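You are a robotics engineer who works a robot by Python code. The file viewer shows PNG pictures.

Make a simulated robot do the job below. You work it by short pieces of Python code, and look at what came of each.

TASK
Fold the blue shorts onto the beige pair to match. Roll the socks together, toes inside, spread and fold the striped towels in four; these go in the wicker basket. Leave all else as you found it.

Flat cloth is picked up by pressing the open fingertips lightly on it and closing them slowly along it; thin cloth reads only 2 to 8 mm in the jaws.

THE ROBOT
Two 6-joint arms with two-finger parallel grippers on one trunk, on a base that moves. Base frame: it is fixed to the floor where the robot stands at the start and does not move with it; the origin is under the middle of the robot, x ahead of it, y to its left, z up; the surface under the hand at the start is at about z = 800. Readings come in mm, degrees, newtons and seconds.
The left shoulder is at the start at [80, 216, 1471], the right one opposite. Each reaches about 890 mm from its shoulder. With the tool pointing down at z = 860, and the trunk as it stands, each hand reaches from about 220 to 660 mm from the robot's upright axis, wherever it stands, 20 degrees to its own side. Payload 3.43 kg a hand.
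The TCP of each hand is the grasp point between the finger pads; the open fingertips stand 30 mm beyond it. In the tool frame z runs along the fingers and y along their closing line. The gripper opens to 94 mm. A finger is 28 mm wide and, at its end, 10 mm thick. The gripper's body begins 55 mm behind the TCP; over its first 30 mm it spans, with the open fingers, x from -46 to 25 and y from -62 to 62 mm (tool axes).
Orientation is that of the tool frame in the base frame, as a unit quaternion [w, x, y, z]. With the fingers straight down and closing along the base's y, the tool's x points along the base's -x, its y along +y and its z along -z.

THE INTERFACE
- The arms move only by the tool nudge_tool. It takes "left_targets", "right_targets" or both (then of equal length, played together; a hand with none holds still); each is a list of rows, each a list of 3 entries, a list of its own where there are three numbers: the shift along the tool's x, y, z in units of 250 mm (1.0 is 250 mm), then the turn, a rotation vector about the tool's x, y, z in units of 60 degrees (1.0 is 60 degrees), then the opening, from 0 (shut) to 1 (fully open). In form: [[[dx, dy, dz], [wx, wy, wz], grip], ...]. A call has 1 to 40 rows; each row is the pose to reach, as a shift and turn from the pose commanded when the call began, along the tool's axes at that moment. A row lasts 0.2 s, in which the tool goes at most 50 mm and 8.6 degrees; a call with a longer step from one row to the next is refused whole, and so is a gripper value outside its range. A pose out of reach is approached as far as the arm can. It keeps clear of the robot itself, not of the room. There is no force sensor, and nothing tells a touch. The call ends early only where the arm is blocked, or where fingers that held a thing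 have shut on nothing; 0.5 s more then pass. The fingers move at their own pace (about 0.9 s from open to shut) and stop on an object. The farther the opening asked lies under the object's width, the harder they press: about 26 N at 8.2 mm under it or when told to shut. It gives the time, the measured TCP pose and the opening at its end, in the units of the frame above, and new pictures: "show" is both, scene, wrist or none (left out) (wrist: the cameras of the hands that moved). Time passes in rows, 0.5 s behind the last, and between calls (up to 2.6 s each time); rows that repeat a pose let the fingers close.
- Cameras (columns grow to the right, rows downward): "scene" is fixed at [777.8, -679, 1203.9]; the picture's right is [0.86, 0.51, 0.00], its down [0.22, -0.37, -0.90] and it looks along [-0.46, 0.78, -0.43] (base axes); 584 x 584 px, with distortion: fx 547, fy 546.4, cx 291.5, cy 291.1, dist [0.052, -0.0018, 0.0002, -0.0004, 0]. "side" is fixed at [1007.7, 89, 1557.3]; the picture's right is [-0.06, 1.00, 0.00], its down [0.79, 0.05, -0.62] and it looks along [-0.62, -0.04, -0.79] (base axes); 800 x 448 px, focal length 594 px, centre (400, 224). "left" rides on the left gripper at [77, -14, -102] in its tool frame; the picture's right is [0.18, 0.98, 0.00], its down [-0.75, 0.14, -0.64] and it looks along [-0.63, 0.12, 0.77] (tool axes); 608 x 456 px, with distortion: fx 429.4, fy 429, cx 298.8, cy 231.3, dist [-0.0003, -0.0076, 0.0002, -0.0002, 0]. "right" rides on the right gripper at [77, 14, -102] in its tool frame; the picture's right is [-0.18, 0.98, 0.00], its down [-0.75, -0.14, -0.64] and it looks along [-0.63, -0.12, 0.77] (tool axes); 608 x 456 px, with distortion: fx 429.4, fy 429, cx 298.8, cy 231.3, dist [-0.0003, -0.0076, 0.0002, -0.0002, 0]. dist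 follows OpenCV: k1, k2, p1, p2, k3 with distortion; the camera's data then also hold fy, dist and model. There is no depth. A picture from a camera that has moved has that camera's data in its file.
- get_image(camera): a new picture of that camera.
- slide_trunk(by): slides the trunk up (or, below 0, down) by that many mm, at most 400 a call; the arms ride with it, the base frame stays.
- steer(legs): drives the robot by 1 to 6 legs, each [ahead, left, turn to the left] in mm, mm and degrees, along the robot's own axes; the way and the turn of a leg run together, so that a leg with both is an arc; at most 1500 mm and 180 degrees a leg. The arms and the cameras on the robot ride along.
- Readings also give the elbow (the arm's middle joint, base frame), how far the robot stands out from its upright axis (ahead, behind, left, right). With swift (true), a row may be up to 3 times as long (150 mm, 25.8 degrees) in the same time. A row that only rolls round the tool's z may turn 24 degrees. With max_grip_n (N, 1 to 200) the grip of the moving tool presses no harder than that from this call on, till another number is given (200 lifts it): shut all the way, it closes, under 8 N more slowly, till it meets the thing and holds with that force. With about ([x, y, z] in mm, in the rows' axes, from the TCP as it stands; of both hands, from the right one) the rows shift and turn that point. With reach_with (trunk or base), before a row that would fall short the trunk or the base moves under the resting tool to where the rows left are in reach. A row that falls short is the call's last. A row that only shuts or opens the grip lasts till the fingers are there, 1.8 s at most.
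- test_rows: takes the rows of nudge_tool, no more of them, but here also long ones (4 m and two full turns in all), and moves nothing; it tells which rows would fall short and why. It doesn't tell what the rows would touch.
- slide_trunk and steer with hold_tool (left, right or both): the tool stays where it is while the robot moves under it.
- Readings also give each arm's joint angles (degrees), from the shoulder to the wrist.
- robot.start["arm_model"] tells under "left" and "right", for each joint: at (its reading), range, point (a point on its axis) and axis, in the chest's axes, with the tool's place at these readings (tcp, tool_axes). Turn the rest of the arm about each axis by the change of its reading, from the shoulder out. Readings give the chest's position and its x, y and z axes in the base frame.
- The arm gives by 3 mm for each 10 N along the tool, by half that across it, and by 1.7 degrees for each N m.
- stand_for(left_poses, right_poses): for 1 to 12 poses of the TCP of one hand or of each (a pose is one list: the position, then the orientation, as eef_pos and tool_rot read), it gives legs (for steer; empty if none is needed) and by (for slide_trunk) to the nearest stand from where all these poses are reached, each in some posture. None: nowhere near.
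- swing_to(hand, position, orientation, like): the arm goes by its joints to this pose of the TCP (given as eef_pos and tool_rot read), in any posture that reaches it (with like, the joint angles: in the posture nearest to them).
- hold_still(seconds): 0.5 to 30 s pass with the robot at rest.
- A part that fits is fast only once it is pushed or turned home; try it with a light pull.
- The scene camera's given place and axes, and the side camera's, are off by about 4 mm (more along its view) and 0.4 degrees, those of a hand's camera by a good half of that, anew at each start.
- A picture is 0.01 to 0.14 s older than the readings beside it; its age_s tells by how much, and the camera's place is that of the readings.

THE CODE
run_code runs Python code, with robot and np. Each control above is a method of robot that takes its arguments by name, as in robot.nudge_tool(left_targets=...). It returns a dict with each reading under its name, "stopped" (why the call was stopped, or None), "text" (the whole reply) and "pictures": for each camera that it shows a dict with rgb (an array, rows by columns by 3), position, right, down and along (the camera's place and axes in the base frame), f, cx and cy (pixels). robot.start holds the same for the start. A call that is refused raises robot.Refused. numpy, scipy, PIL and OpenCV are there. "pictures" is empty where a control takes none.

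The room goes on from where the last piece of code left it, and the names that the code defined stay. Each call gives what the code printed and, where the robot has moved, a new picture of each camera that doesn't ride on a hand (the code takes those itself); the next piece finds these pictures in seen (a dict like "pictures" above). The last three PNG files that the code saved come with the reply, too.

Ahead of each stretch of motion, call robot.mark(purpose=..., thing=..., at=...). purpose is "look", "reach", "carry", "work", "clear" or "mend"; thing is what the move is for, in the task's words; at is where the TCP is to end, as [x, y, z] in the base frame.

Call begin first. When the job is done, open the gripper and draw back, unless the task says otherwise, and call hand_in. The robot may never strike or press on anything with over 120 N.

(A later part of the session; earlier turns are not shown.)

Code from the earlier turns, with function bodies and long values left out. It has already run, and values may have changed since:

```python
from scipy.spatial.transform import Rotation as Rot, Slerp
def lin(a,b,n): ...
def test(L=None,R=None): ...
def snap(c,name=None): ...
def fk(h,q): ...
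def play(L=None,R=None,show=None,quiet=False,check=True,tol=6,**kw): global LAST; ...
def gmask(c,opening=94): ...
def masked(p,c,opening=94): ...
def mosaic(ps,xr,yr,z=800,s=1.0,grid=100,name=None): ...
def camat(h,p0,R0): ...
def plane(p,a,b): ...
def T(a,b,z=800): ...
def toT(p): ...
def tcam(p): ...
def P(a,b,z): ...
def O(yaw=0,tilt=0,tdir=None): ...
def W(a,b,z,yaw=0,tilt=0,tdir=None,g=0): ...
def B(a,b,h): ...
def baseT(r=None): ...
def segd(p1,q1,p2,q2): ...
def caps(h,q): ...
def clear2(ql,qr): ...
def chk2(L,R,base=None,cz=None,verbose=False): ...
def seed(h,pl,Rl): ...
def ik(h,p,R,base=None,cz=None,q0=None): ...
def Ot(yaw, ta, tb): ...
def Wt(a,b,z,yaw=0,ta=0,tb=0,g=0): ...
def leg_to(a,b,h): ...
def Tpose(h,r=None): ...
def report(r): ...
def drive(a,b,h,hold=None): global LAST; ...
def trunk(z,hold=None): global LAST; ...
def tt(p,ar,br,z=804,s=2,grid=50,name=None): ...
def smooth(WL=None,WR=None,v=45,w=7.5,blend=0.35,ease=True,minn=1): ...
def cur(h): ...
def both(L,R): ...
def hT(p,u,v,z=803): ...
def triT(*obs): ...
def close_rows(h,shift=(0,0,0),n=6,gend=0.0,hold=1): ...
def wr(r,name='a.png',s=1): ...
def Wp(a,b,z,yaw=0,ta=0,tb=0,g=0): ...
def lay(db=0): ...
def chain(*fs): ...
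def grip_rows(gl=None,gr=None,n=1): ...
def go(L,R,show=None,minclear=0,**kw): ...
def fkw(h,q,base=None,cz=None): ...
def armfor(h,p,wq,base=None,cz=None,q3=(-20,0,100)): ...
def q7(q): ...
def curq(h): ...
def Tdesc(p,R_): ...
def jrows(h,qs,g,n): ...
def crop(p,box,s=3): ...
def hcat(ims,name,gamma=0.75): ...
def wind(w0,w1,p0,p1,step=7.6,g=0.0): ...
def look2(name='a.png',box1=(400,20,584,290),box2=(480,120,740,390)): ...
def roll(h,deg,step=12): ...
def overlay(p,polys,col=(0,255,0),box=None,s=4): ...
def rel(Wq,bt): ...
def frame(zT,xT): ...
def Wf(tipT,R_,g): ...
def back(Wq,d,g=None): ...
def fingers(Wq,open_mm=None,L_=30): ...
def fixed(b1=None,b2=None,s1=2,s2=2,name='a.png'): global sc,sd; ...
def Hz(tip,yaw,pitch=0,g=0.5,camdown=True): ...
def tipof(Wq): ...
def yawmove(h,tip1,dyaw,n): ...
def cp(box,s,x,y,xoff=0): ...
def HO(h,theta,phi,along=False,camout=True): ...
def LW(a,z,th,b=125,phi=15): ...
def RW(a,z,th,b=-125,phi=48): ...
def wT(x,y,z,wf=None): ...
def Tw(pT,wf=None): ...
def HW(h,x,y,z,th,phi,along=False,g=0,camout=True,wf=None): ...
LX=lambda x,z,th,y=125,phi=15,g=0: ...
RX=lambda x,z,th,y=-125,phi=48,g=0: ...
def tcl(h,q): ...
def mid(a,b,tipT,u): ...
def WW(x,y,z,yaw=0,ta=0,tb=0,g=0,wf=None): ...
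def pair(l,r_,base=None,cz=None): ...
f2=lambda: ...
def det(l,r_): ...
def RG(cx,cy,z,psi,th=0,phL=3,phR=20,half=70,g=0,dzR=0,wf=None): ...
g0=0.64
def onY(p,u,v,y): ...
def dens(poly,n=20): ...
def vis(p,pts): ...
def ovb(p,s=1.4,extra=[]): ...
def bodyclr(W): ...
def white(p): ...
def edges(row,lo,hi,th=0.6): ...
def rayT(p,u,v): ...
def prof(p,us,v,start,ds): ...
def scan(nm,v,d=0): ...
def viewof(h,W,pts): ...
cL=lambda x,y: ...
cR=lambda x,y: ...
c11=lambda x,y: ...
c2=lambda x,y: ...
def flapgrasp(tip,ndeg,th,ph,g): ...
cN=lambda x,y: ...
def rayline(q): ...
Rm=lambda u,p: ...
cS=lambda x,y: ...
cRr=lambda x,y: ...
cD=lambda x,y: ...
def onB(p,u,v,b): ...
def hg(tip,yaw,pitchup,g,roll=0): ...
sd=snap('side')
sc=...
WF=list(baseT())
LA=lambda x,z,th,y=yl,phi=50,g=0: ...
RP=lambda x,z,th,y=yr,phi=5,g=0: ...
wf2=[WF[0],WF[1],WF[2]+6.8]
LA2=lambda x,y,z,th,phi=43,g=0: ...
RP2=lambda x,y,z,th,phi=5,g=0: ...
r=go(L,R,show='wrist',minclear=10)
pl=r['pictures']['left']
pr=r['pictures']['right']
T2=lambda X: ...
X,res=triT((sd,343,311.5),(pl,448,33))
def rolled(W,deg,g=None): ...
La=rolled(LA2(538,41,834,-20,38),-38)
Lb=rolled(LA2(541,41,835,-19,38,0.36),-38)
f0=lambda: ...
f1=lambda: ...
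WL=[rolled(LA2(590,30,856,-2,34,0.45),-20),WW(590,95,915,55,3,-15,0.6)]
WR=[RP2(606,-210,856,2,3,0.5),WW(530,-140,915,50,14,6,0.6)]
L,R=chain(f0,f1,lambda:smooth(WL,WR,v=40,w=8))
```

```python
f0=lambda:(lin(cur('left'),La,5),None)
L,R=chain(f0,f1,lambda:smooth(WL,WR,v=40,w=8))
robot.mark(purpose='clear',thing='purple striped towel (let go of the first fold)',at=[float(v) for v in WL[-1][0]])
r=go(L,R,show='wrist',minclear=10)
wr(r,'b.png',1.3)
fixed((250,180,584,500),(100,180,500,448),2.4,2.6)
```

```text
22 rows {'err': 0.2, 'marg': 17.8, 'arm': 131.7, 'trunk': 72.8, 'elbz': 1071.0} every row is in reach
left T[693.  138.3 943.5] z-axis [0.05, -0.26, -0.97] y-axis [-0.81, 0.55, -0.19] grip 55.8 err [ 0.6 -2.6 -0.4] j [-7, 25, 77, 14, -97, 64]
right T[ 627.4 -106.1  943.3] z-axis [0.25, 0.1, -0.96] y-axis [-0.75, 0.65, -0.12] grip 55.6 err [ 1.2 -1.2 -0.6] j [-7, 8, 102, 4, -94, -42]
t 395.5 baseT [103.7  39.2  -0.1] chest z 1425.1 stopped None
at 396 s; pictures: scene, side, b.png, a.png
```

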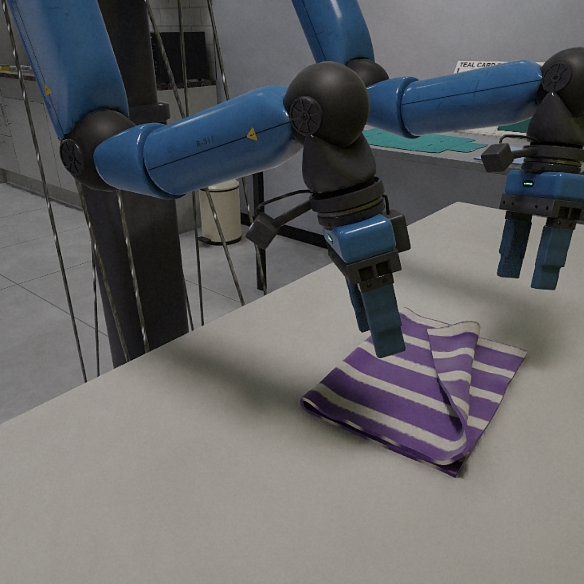

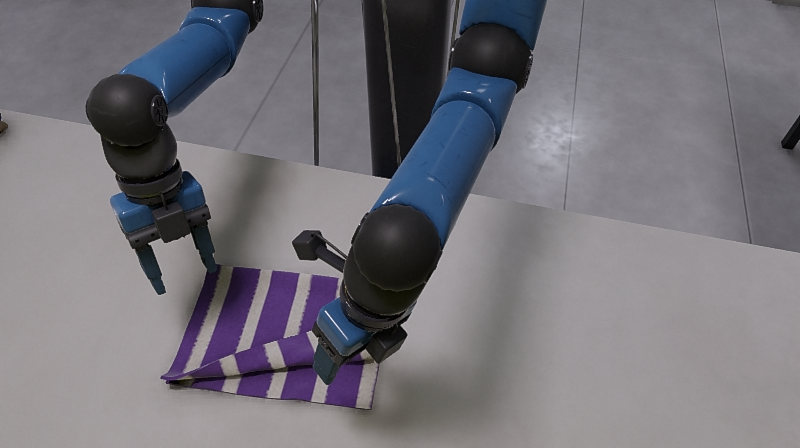

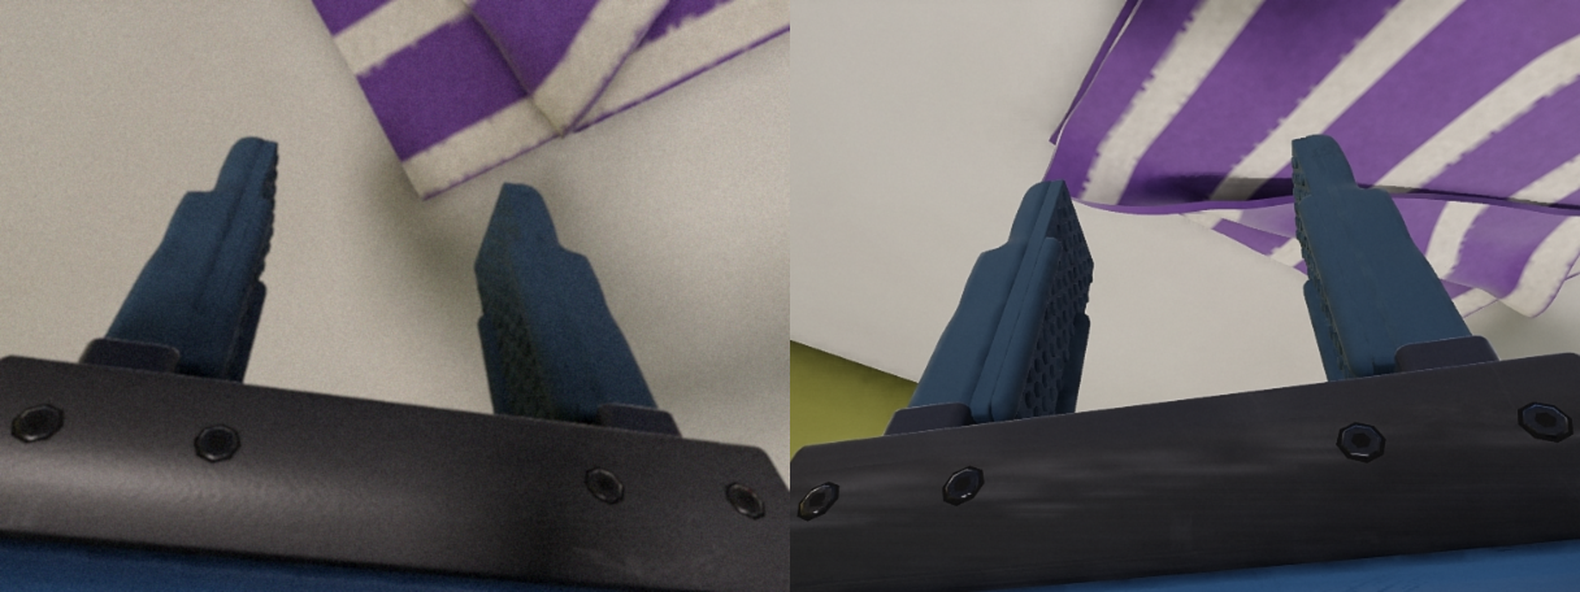

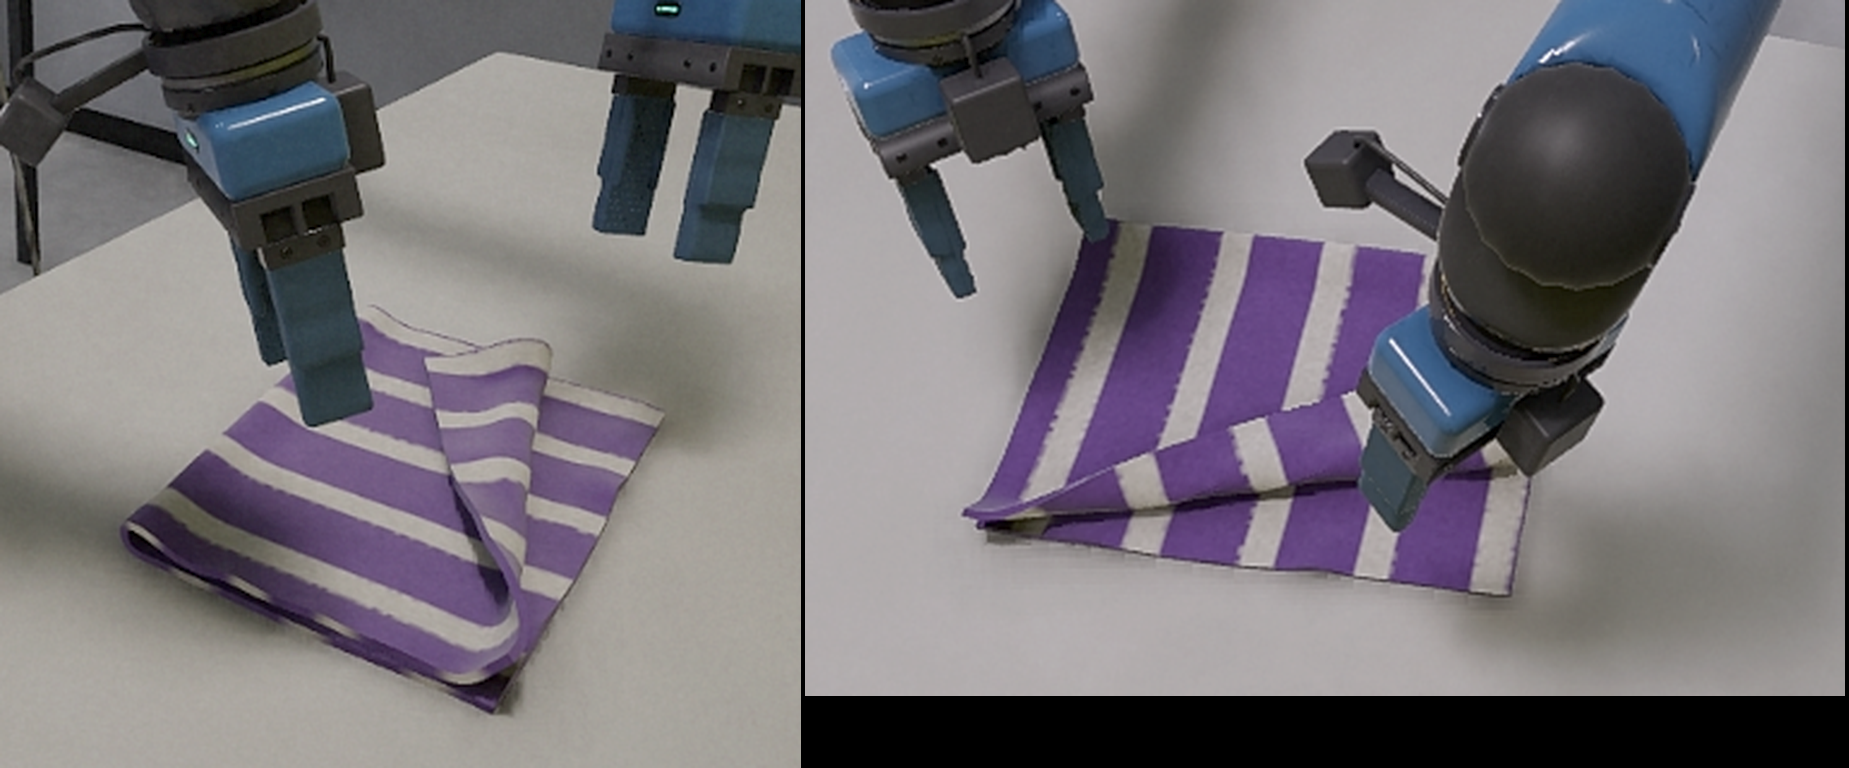

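```python
pl=r['pictures']['left']; pr=r['pictures']['right']
bs=(410,305,520,480); bd=(150,310,340,400); br=(190,100,608,260)
hcat([crop(sc,bs,5),crop(sd,bd,6)],'a.png',0.7)
hcat([crop(pr,br,4)],'b.png',0.7)
```

```text
at 396 s; pictures: a.png, b.png
```

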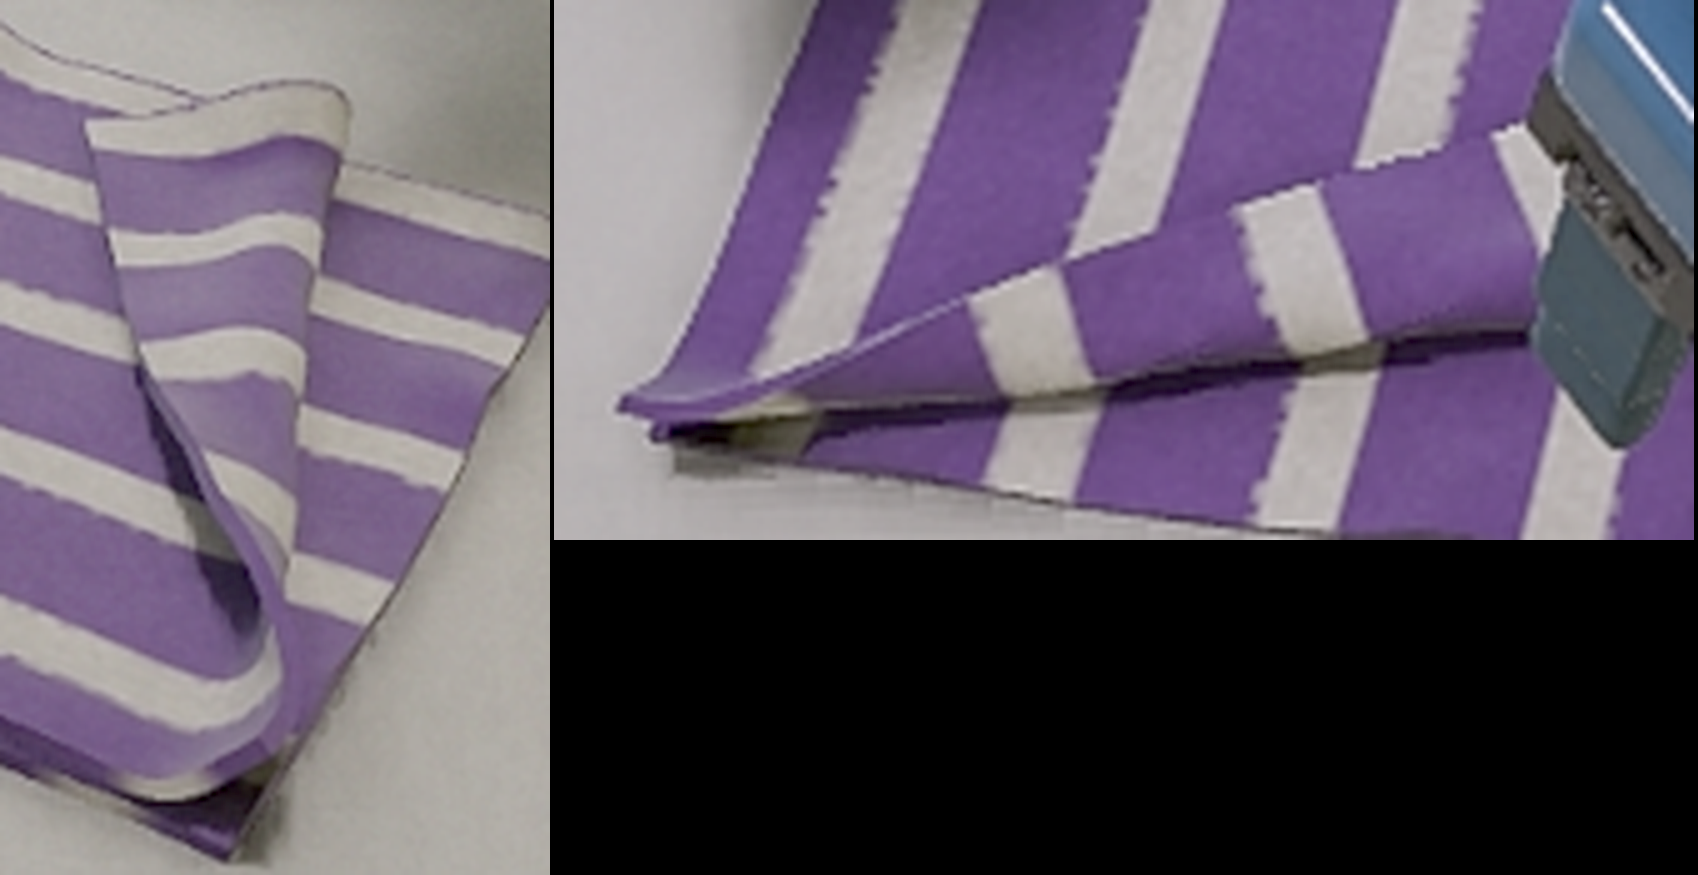

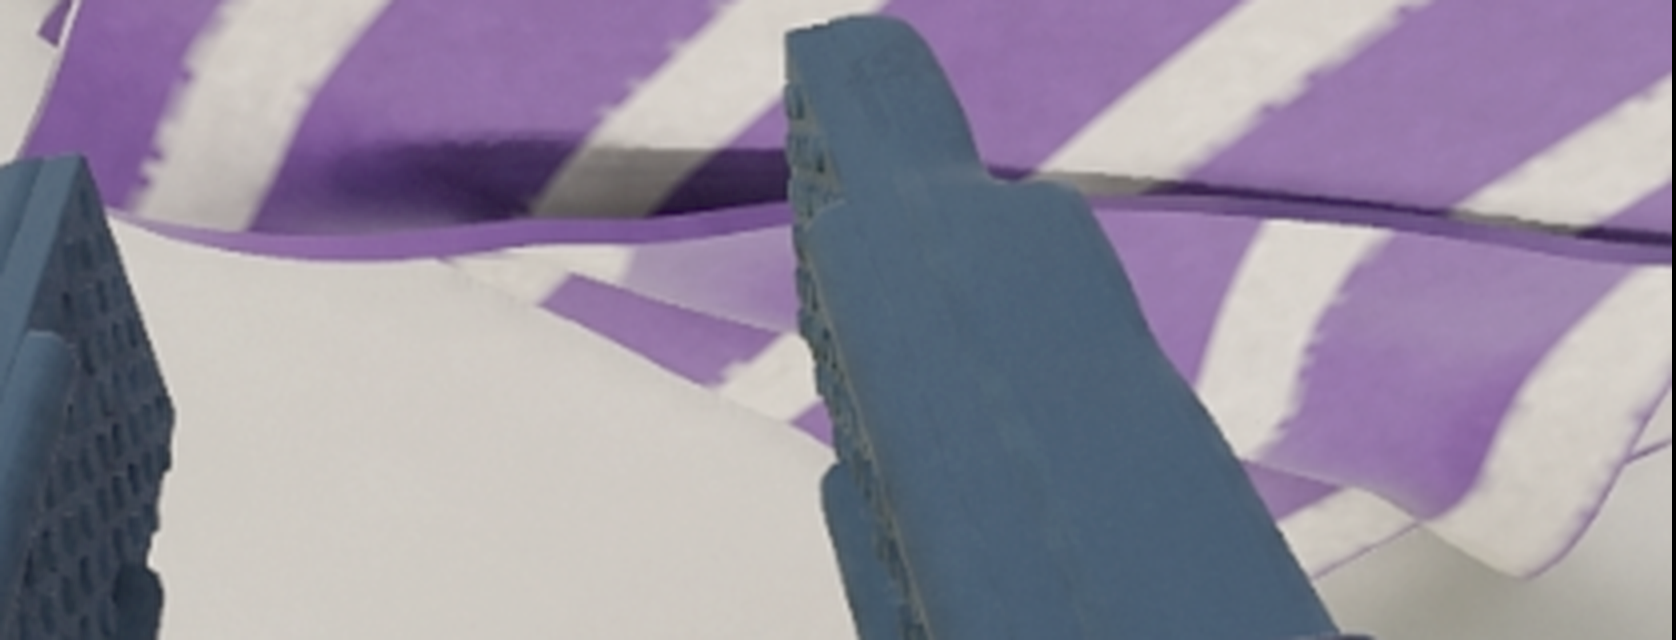

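```python
cS=lambda x,y:(sc,*cp(bs,5,x,y)); cD=lambda x,y:(sd,*cp(bd,6,x,y,554)); cRr=lambda x,y:(pr,*cp(br,4,x,y))
for nm,obs in (('right corner',[cS(285,745),cD(622,405)]),('w4 r',[cS(222,490),cD(972,297)]),('w4 l',[cS(205,452),cD(1058,265),cRr(632,243)]),('w3 r',[cS(155,375),cD(1235,208)]),('w3 l',[cS(140,345),cD(1318,183)]),('w2 r',[cS(115,262),cD(1492,133),cRr(1265,220)]),('w2 l',[cS(108,232),cRr(1390,230)]),('w1 r',[cS(93,148),cRr(1640,265)]),('loop top',[cS(340,95),cRr(1530,575)])):
    X,res=triT(*obs); print(nm,T2(X),res)
print('corner',[T2(hT(*cS(86,122),z)) for z in (812,818,824)])
print('upper layer',T2(triT(cS(140,330),cD(1160,232))[0]))
print('loop L',T2(triT((pl,433,103),cS(345,150))[0]),T2(hT(pl,433,103,820)))
```

```text
right corner [ 617. -220.  834.] [1.5 1.5]
w4 r [ 583. -153.  837.] [0.2 0.2]
w4 l [ 571. -137.  831.] [3.4 1.  3.1]
w3 r [ 551. -104.  827.] [0.2 0.2]
w3 l [542. -89. 823.] [0.7 0.7]
w2 r [520. -52. 817.] [3.5 1.6 3.5]
w2 l [511. -28. 811.] [2.5 2.5]
w1 r [492.   9. 813.] [2.9 2.9]
loop top [544.  60. 824.] [2. 2.]
corner [array([483.,  29., 812.]), array([487.,  19., 818.]), array([490.,   8., 824.])]
upper layer [ 557. -116.  842.]
loop L [549.  49. 815.] [547.  48. 820.]
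at 396 s; pictures: none, as the robot has not moved
```

```python
S_=lambda x,y,z,yaw=25,ta=0:WW(x,y,z,yaw,ta,0,0.6,wf=wf2)
WL=[S_(505,-5,885,33),S_(466,-22,845),S_(470,-22,811.5)]
L,R=chain(lambda:smooth(WL,None,v=35,w=8,blend=0.35),lambda:(lin(S_(470,-22,811.5),S_(590,-16,811.5,15),7),None),lambda:smooth([S_(608,-14,840,12,3),S_(600,10,915,5,3)],None,v=35,w=8))
print(len(L),chk2(L,R))
robot.mark(purpose='mend',thing='purple striped towel (turned-over hem)',at=[float(v) for v in S_(590,-16,811.5)[0]])
r=go(L,None,show='wrist',minclear=10)
fixed((250,180,584,500),(100,180,500,448),2.4,2.6)
```

```text
19 {'err': 0.1, 'marg': 13.3, 'arm': 53.9, 'trunk': 66.6, 'elbz': 1071.1}
19 rows {'err': 0.1, 'marg': 13.3, 'arm': 53.9, 'trunk': 66.6, 'elbz': 1071.1} every row is in reach
left T[697.7 117.  944.7] z-axis [0.06, 0.0, -1.0] y-axis [-0.2, 0.98, -0.01] grip 55.8 err [ 0.8 -1.9 -0.3] j [-15, 28, 74, -1, -99, 27]
right T[ 627.4 -106.8  942.5] z-axis [0.24, 0.1, -0.96] y-axis [-0.75, 0.65, -0.12] grip 55.6 err [ 1.2 -1.9 -1.4] j [-7, 8, 102, 4, -94, -42]
t 399.8 baseT [103.7  39.2  -0.1] chest z 1425.1 stopped None
at 400 s; pictures: scene, side, a.png
```

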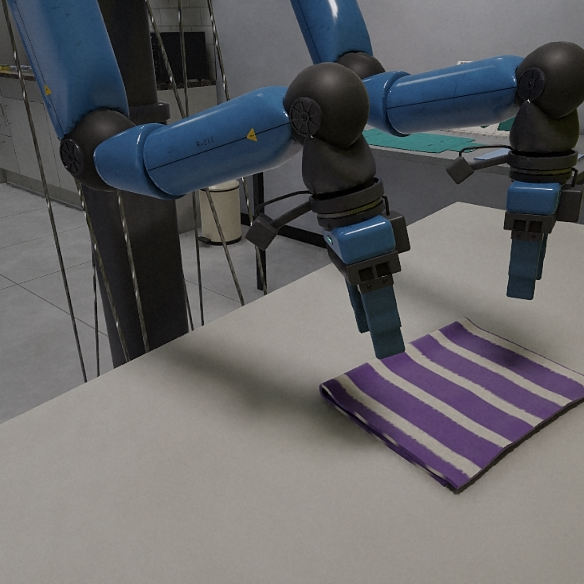

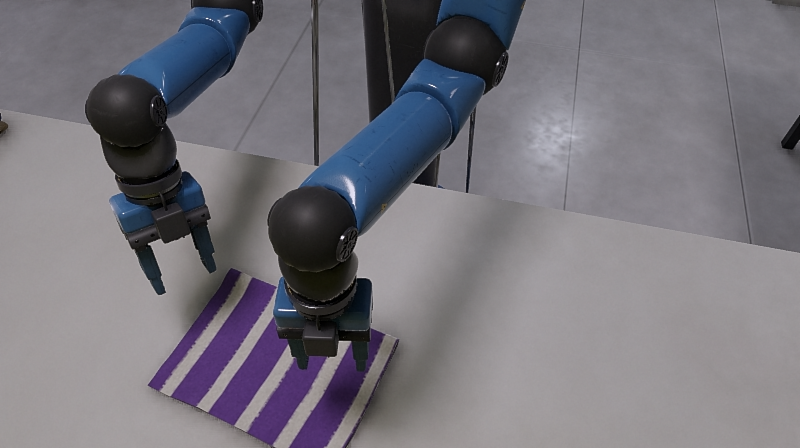

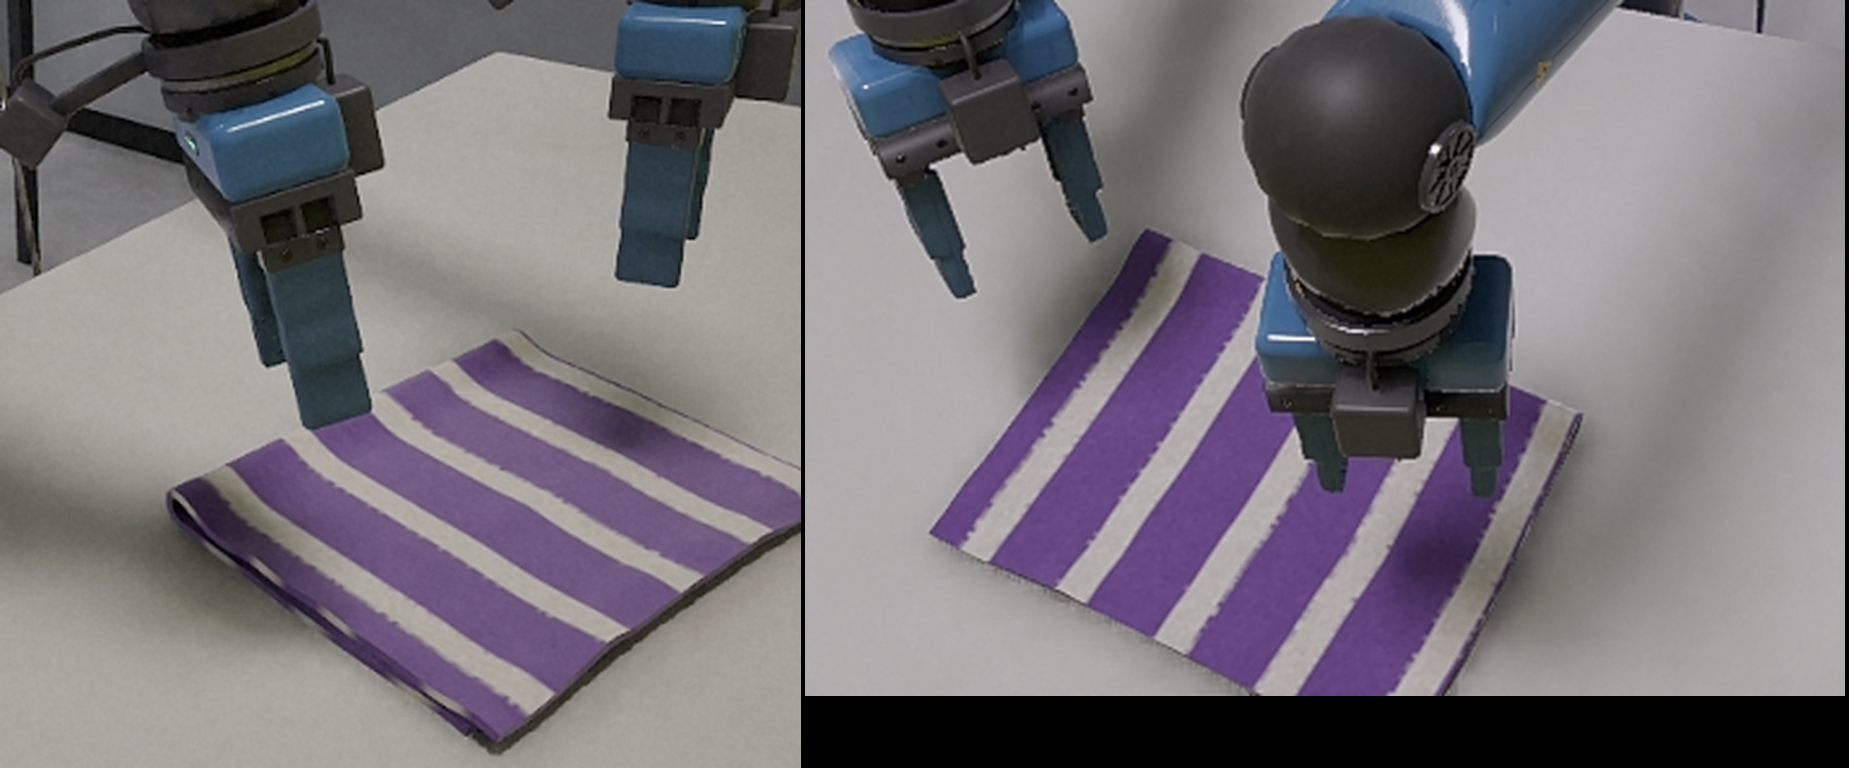

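```python
pl=r['pictures']['left']; pr=snap('right')
fR=hT(sd,231.5,268,815); fL=hT(sd,398.5,339,815); hR=hT(sd,148,385,808); print('foldR',fR,hT(sc,319.5,386,815),'foldL',fL,hT(sc,466,318,815),'hemR',hR,hT(sc,458,488,809),'lowerR',hT(sc,454,486,803))
e=(fL-fR)[:2]; e/=np.linalg.norm(e); ax=np.array([e[1],-e[0]]); print('width',np.linalg.norm((fL-fR)[:2]),'axis',np.degrees(np.arctan2(ax[1],ax[0])),'right edge dir',np.degrees(np.arctan2(*(hR-fR)[[1,0]])),'len',np.linalg.norm((hR-fR)[:2]))
print('left edge far',hT(sd,345,446,808))
im=tt(sd,(520,800),(-200,200),810,3,50,'a.png')
hcat([crop(pl,(0,0,608,330),1.5),crop(pr,(0,0,608,330),1.5)],'b.png',0.75)
```

```text
foldR [551.6 -97.6 815. ] [552.7 -91.9 815. ] foldL [606.5 173.8 815. ] [610.7 188.  815. ] hemR [ 746.5 -132.7  808. ] [ 748.4 -128.6  809. ] lowerR [ 742.3 -122.7  803. ]
width 276.9209868680859 axis -11.421008735956464 right edge dir -10.200408218592086 len 198.01890091814096
left edge far [760.8 143.4 808. ]
at 400 s; pictures: a.png, b.png
```

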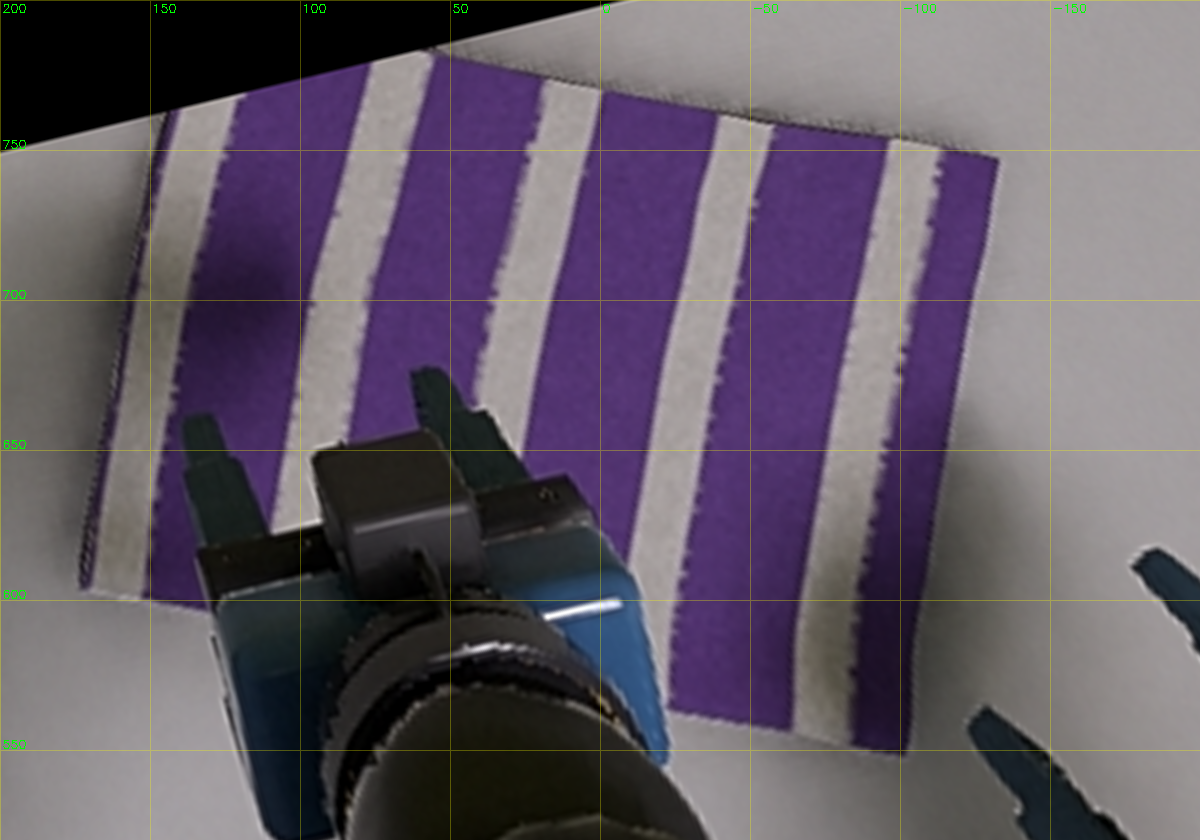

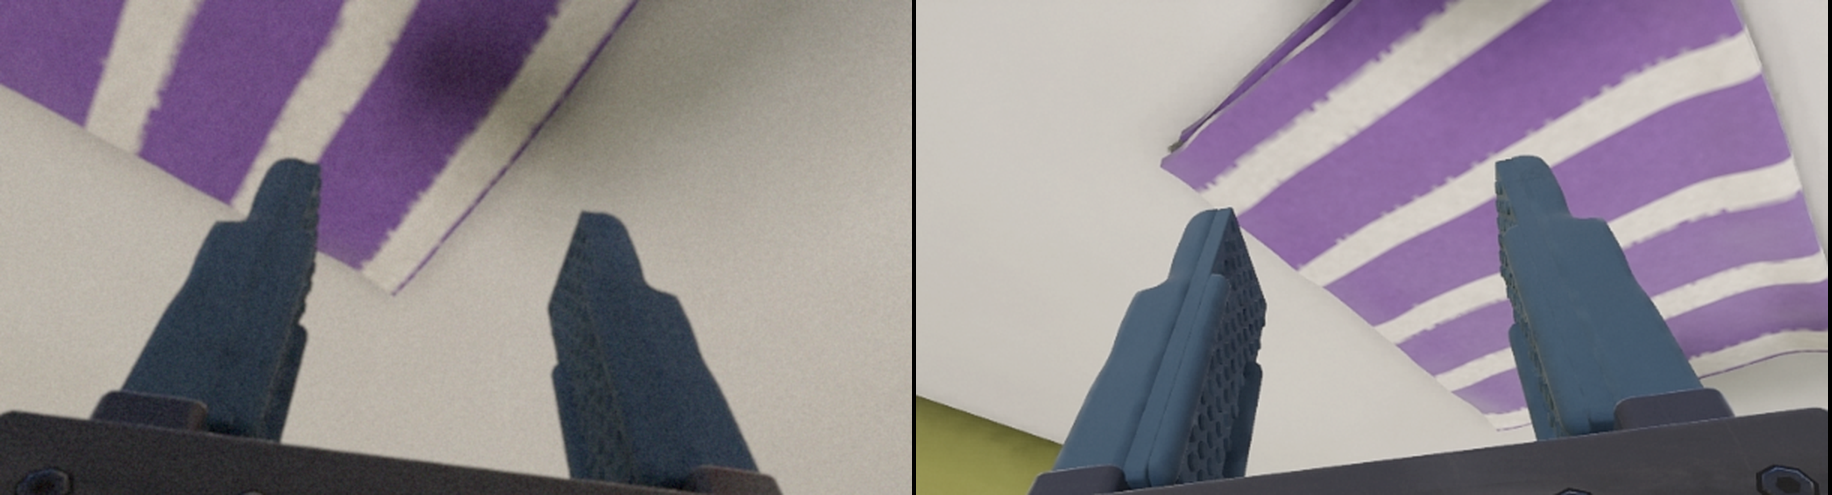

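```python
WT0=[0,0,0]
for b_,h_ in ((-40,-10),(-80,-10),(-120,-10),(-20,-20),(-60,-20),(-100,-15),(20,-25),(-150,0),(-120,-5)):
    bt=(105,b_,h_); out=[]
    for z,psi in ((801.5,-10.6),(840,-10.6),(870,6)):
        l,r_=RG(675,21,z,psi,0,phL=1,phR=22,dzR=4,wf=WT0)
        ql,e1,m1,_=ik('left',l[0],l[1],B(*bt)); qr,e2,m2,_=ik('right',r_[0],r_[1],B(*bt)); c=clear2(ql,qr)
        out.append(f'{e1:.0f}/{e2:.0f} m{m1:.0f}/{m2:.0f} arm{c[0]:.0f} tr{c[1]:.0f}')
    print(bt,' | '.join(out))
```

```text
(105, -40, -10) 0/0 m32/47 arm4 tr37 | 0/0 m31/40 arm-32 tr37 | 0/0 m24/37 arm-16 tr44
(105, -80, -10) 0/0 m38/45 arm-8 tr29 | 0/0 m29/42 arm-43 tr30 | 0/0 m22/38 arm-31 tr37
(105, -120, -10) 0/0 m37/27 arm-23 tr24 | 0/0 m28/44 arm-51 tr22 | 0/0 m22/40 arm-48 tr31
(105, -20, -20) 0/0 m34/47 arm-20 tr24 | 0/0 m26/43 arm-50 tr25 | 0/0 m19/40 arm-19 tr33
(105, -60, -20) 0/0 m32/34 arm-32 tr16 | 0/0 m24/46 arm-61 tr15 | 0/0 m18/41 arm-36 tr25
(105, -100, -15) 0/0 m34/26 arm-34 tr19 | 0/0 m26/43 arm-57 tr17 | 0/0 m20/41 arm-47 tr26
(105, 20, -25) 0/0 m33/49 arm-19 tr25 | 0/0 m25/44 arm-45 tr25 | 0/0 m19/40 arm-8 tr34
(105, -150, 0) 2/0 m10/35 arm30 tr36 | 0/0 m35/42 arm-23 tr36 | 0/0 m27/37 arm-36 tr42
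(105, -120, -5) 0/0 m30/39 arm2 tr32 | 0/0 m31/42 arm-35 tr31 | 0/0 m24/38 arm-38 tr39
at 400 s; pictures: none, as the robot has not moved
```

```python
for b_,h_ in ((140,-25),(180,-30),(220,-35),(180,-35),(260,-45),(220,-45),(300,-55),(260,-55)):
    bt=(105,b_,h_); out=[]
    for z,psi in ((801.5,-10.6),(840,-10.6),(870,6)):
        l,r_=RG(675,21,z,psi,0,phL=1,phR=22,dzR=4,wf=WT0)
        ql,e1,m1,_=ik('left',l[0],l[1],B(*bt)); qr,e2,m2,_=ik('right',r_[0],r_[1],B(*bt)); c=clear2(ql,qr)
        out.append(f'{e1:.0f}/{e2:.0f} m{m1:.0f}/{m2:.0f} arm{c[0]:.0f} tr{c[1]:.0f}')
    print(bt,' | '.join(out))
```

```text
(105, 140, -25) 0/0 m14/50 arm32 tr50 | 0/0 m34/42 arm8 tr50 | 0/0 m25/38 arm32 tr57
(105, 180, -30) 1/0 m10/51 arm31 tr51 | 0/0 m35/44 arm16 tr51 | 0/0 m25/39 arm32 tr58
(105, 220, -35) 5/0 m5/53 arm28 tr52 | 0/0 m35/46 arm26 tr52 | 0/0 m26/41 arm32 tr59
(105, 180, -35) 0/0 m34/53 arm29 tr45 | 0/0 m30/46 arm6 tr45 | 0/0 m22/41 arm32 tr53
(105, 260, -45) 0/0 m24/47 arm32 tr47 | 0/0 m33/50 arm24 tr47 | 0/0 m24/44 arm32 tr54
(105, 220, -45) 0/0 m37/46 arm24 tr39 | 0/0 m28/50 arm6 tr39 | 0/0 m21/44 arm32 tr48
(105, 300, -55) 0/0 m32/22 arm32 tr40 | 0/0 m31/42 arm24 tr40 | 0/0 m23/49 arm32 tr48
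(105, 260, -55) 0/0 m35/26 arm23 tr32 | 0/0 m27/44 arm7 tr33 | 0/0 m19/49 arm32 tr41
at 400 s; pictures: none, as the robot has not moved
```

```python
Bq=RG(675,21,801.5,-10.6,0,phL=1,phR=23,dzR=4.5,g=g0,wf=WT0)
robot.mark(purpose='reach',thing='purple striped towel (mid-line)',at=[float(v) for v in Bq[0][0]])
r=drive(105,168,-31,hold='both')
A=RG(675,21,835,-10.6,0,phL=1,phR=23,dzR=4.5,g=g0,wf=WT0); Cq=RG(675,21,801.5,-10.6,0,phL=1,phR=23,dzR=4.5,g=0,wf=WT0)
AL=RG(675,36,838,-8,0,phL=1,phR=23,dzR=4.5,g=g0,wf=WT0)[0]; AR=RG(672,12,835,-6,0,phL=1,phR=23,dzR=4.5,g=g0,wf=WT0)[1]
L,R=chain(lambda:smooth([AL,Bq[0]],[AR,Bq[1]],v=30,w=8,blend=0.4),lambda:(lin(Bq[0],Cq[0],8)+[Cq[0]]*2,lin(Bq[1],Cq[1],8)+[Cq[1]]*2))
print(len(L)); print(chk2(L[:-9],R[:-9],verbose=True)); t=test(L,R)
```

```text
left T[698.1 114.9 944.6] z-axis [0.05, 0.01, -1.0] y-axis [-0.2, 0.98, -0.0] grip 55.8 err [0. 0. 0.] j [5, 16, 92, -2, -106, 37]
right T[ 626.6 -108.5  942.4] z-axis [0.24, 0.11, -0.96] y-axis [-0.75, 0.65, -0.12] grip 55.6 err [0. 0. 0.] j [-23, 27, 73, 8, -87, -57]
t 405.0 baseT [104.  165.9 -31.2] chest z 1425.1 stopped None
20
[   4.9   16.8   89.8   -1.5 -104.4   36.2] 0.0 [-24.4  26.6  73.    7.6 -85.5 -52.5] 0.0 99 70
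[   4.1   18.5   85.5   -1.2 -102.2   34.6] 0.0 [-26.5  24.4  74.5   6.5 -82.9 -43.3] 0.0 75 67
[  3.3  20.4  80.8  -0.9 -99.9  32.8] 0.0 [-28.7  22.4  75.6   5.1 -80.3 -33.9] 0.0 53 65
[  2.6  22.5  75.9  -0.6 -97.5  31.1] 0.0 [-31.2  20.6  76.3   3.3 -77.7 -24.1] 0.0 35 64
[  1.9  24.7  70.5  -0.4 -94.8  29.2] 0.0 [-33.8  19.2  76.4   1.2 -75.2 -14.1] 0.0 23 62
[  1.2  27.3  64.5  -0.1 -91.9  27.3] 0.0 [-36.5  18.1  76.   -1.3 -72.8  -3.6] 0.0 19 58
[  0.5  30.2  57.9   0.2 -88.6  25.4] 0.0 [-39.4  17.3  75.1  -4.  -70.6   7.1] 0.0 24 54
[ -0.2  33.6  49.9   0.4 -84.3  23.6] 0.0 [-42.1  17.2  73.   -6.9 -68.4  17.4] 0.0 32 51
[ -1.3  37.6  38.5   0.4 -77.1  22.7] 0.2 [-44.   18.7  67.1  -9.3 -64.6  24.3] 0.0 30 48
[ -1.8  40.9  29.9   0.4 -71.7  22.3] 0.2 [-44.9  19.8  63.3 -10.4 -62.4  27.4] 0.0 33 47
[ -1.8  40.9  29.9   0.4 -71.7  22.3] 0.2 [-44.9  19.8  63.3 -10.4 -62.4  27.4] 0.0 33 47
{'err': 0.2, 'marg': 10.6, 'arm': 19.5, 'trunk': 47.0, 'elbz': 1089.1}
every row is in reach
at 405 s; pictures: scene, side
```

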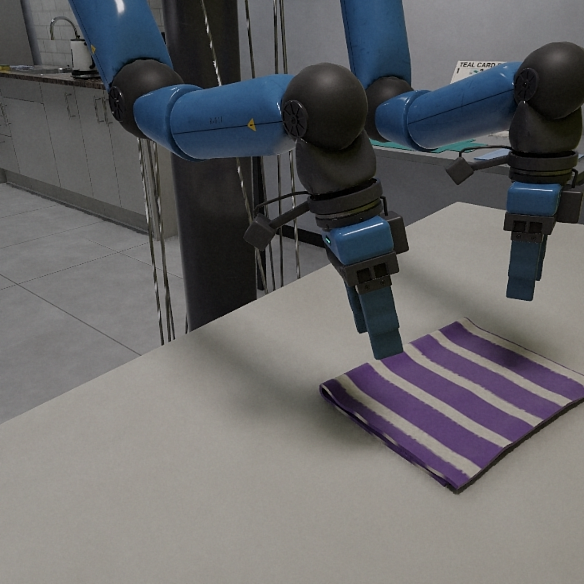

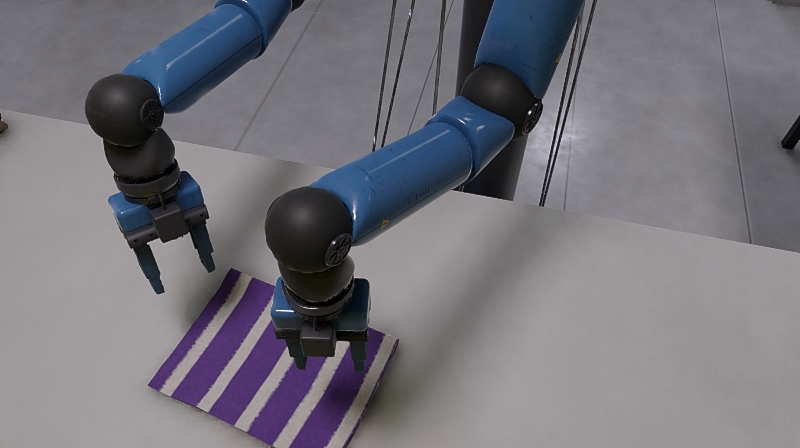

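```python
A2=RG(675,21,820,-10.6,0,phL=1,phR=23,dzR=4.5,g=g0,wf=WT0)
L,R=chain(lambda:smooth([AL,A2[0],Bq[0]],[AR,A2[1],Bq[1]],v=28,w=8,blend=0.3),lambda:(lin(Bq[0],Cq[0],8)+[Cq[0]]*2,lin(Bq[1],Cq[1],8)+[Cq[1]]*2))
r=go(L,R,show='wrist',minclear=10)
wr(r,'b.png',1.3)
fixed((250,180,584,500),(100,180,500,448),2.4,2.6)
```

```text
20 rows {'err': 0.2, 'marg': 10.6, 'arm': 19.8, 'trunk': 47.0, 'elbz': 1089.1} every row is in reach
left T[744.2   6.5 837. ] z-axis [-0.01, 0.0, -1.0] y-axis [0.18, 0.98, -0.0] grip 10.4 err [-0.1 -1.5  5.5] j [-2, 40, 32, 0, -73, 22]
right T[595.4  36.8 838.7] z-axis [0.39, -0.08, -0.92] y-axis [0.19, 0.98, -0.0] grip 10.0 err [0.7 0.8 5.1] j [-45, 20, 64, -11, -63, 28]
t 411.1 baseT [104.  165.9 -31.2] chest z 1425.1 stopped None
at 411 s; pictures: scene, side, b.png, a.png
```

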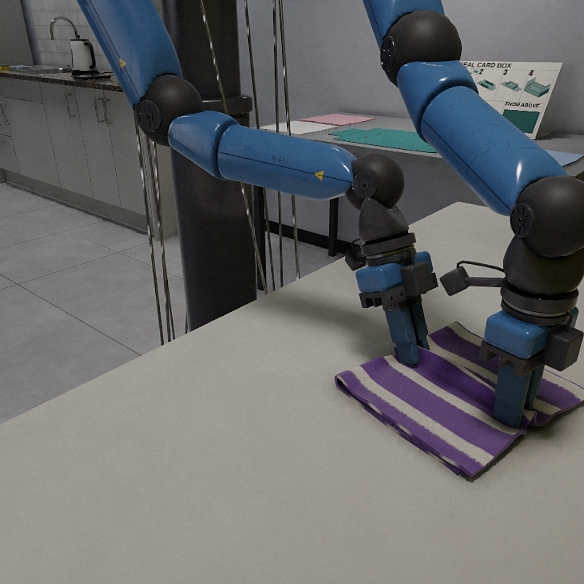

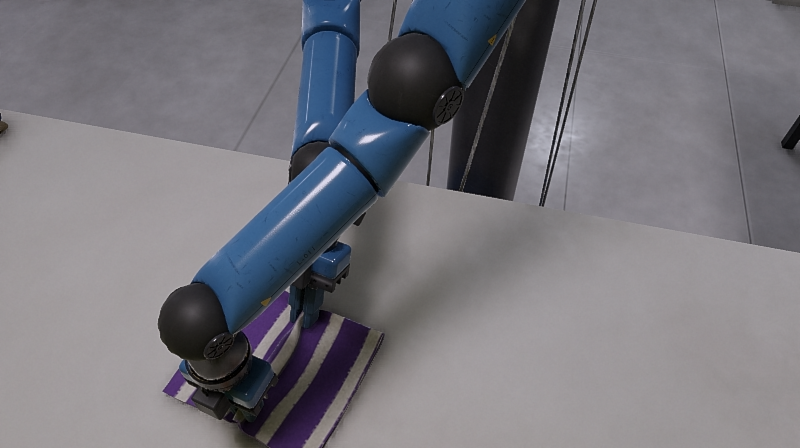

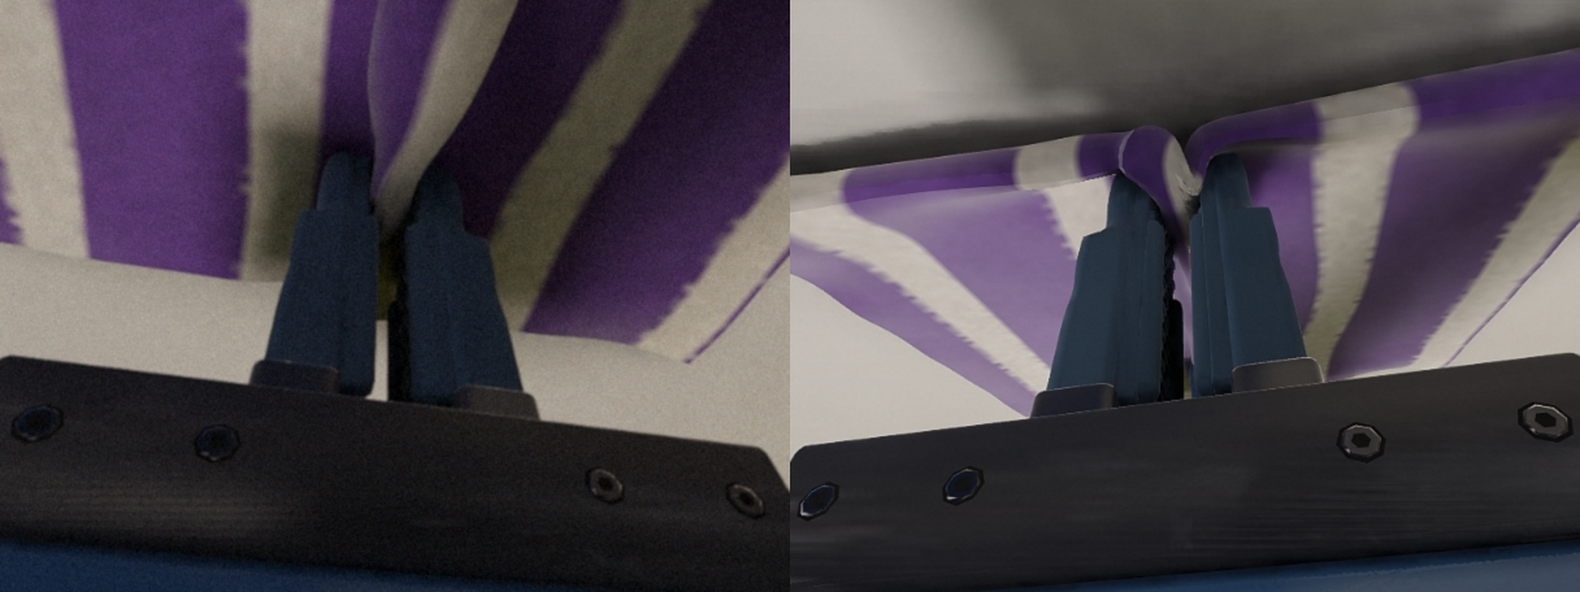

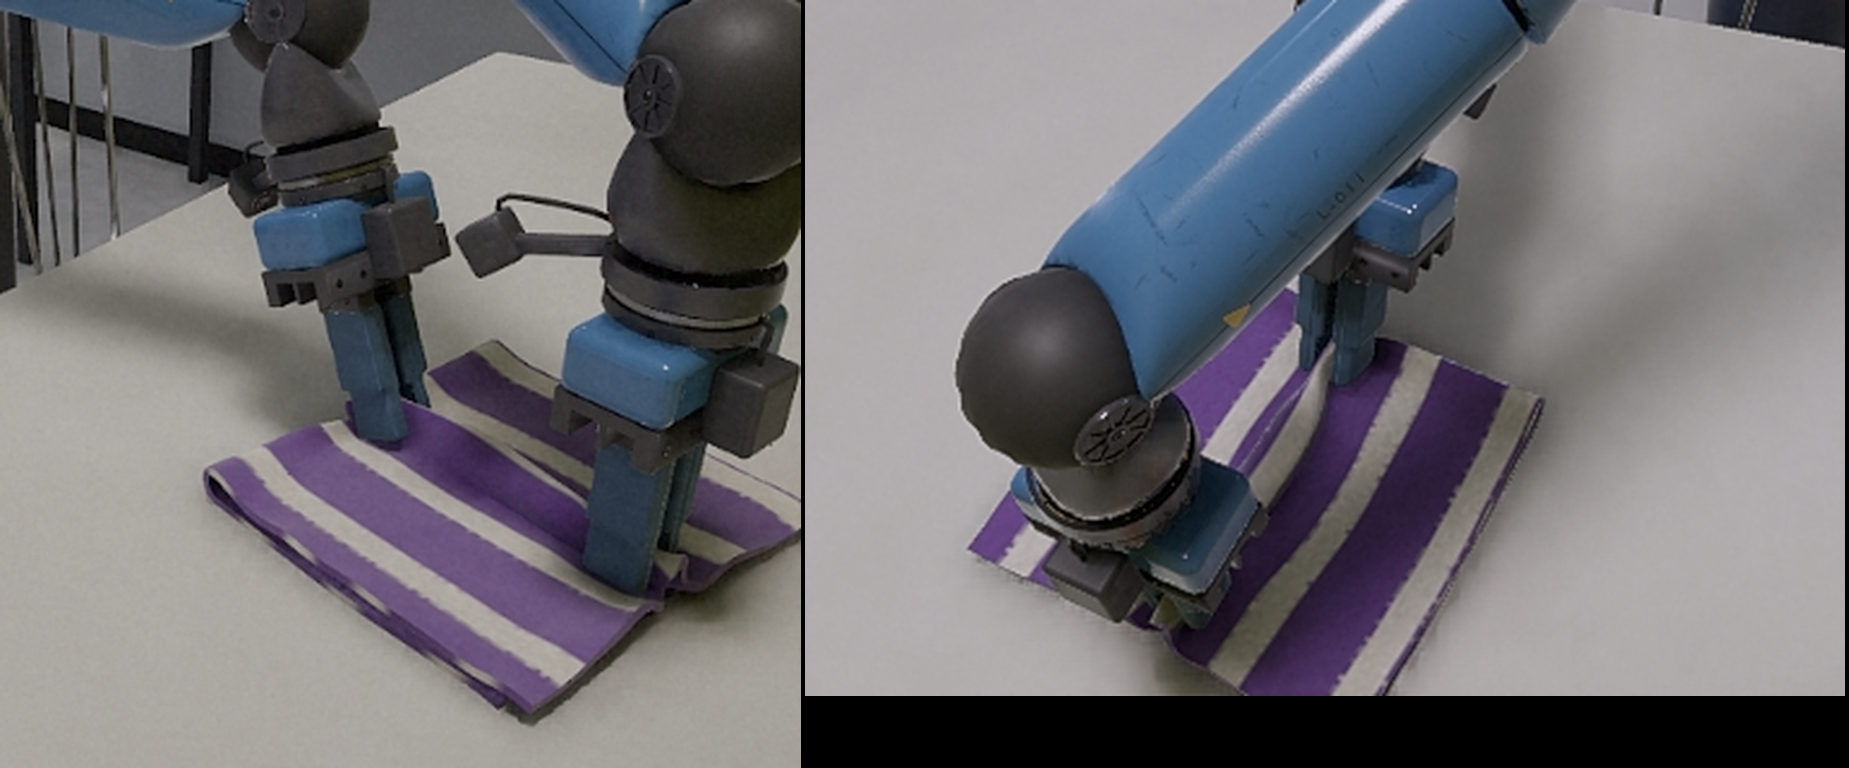

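```python
wf=list(baseT()); c=Tw([675,21,0],wf); ps=-10.6-wf[2]; print(c,ps)
Ws=[RG(c[0],c[1]-5,865,ps+14,2,1,23,dzR=4.5,wf=wf),RG(560,130,955,ps+42,16,5,22,dzR=4.5,wf=wf),RG(600,0,1075,90,48,7,21,dzR=4.5,wf=wf)]
L,R=smooth([w[0] for w in Ws],[w[1] for w in Ws],v=35,w=7)
robot.mark(purpose='work',thing='purple striped towel (second fold)',at=[float(v) for v in Ws[-1][0][0]])
r=go(L,R,show='wrist',minclear=10)
wr(r,'b.png',1.3)
fixed((250,50,584,450),(0,100,450,448),2,2.3)
```

```text
[563.5 171.8   0. ] 20.6
14 rows {'err': 0.0, 'marg': 16.1, 'arm': 28.1, 'trunk': 48.5, 'elbz': 1070.4} every row is in reach
left T[ 636.   -71.4 1095.3] z-axis [0.56, -0.49, -0.67] y-axis [-0.58, 0.35, -0.74] grip 8.8 err [-0.4 -1.   0.4] j [-19, 8, 118, -7, -79, 104]
right T[ 557.4 -203.1 1098.6] z-axis [0.78, -0.05, -0.62] y-axis [-0.57, 0.35, -0.74] grip 8.8 err [-0.2  0.1  0.4] j [-10, 7, 119, 14, -76, -86]
t 414.4 baseT [104.  165.9 -31.2] chest z 1425.1 stopped None
at 415 s; pictures: scene, side, b.png, a.png
```

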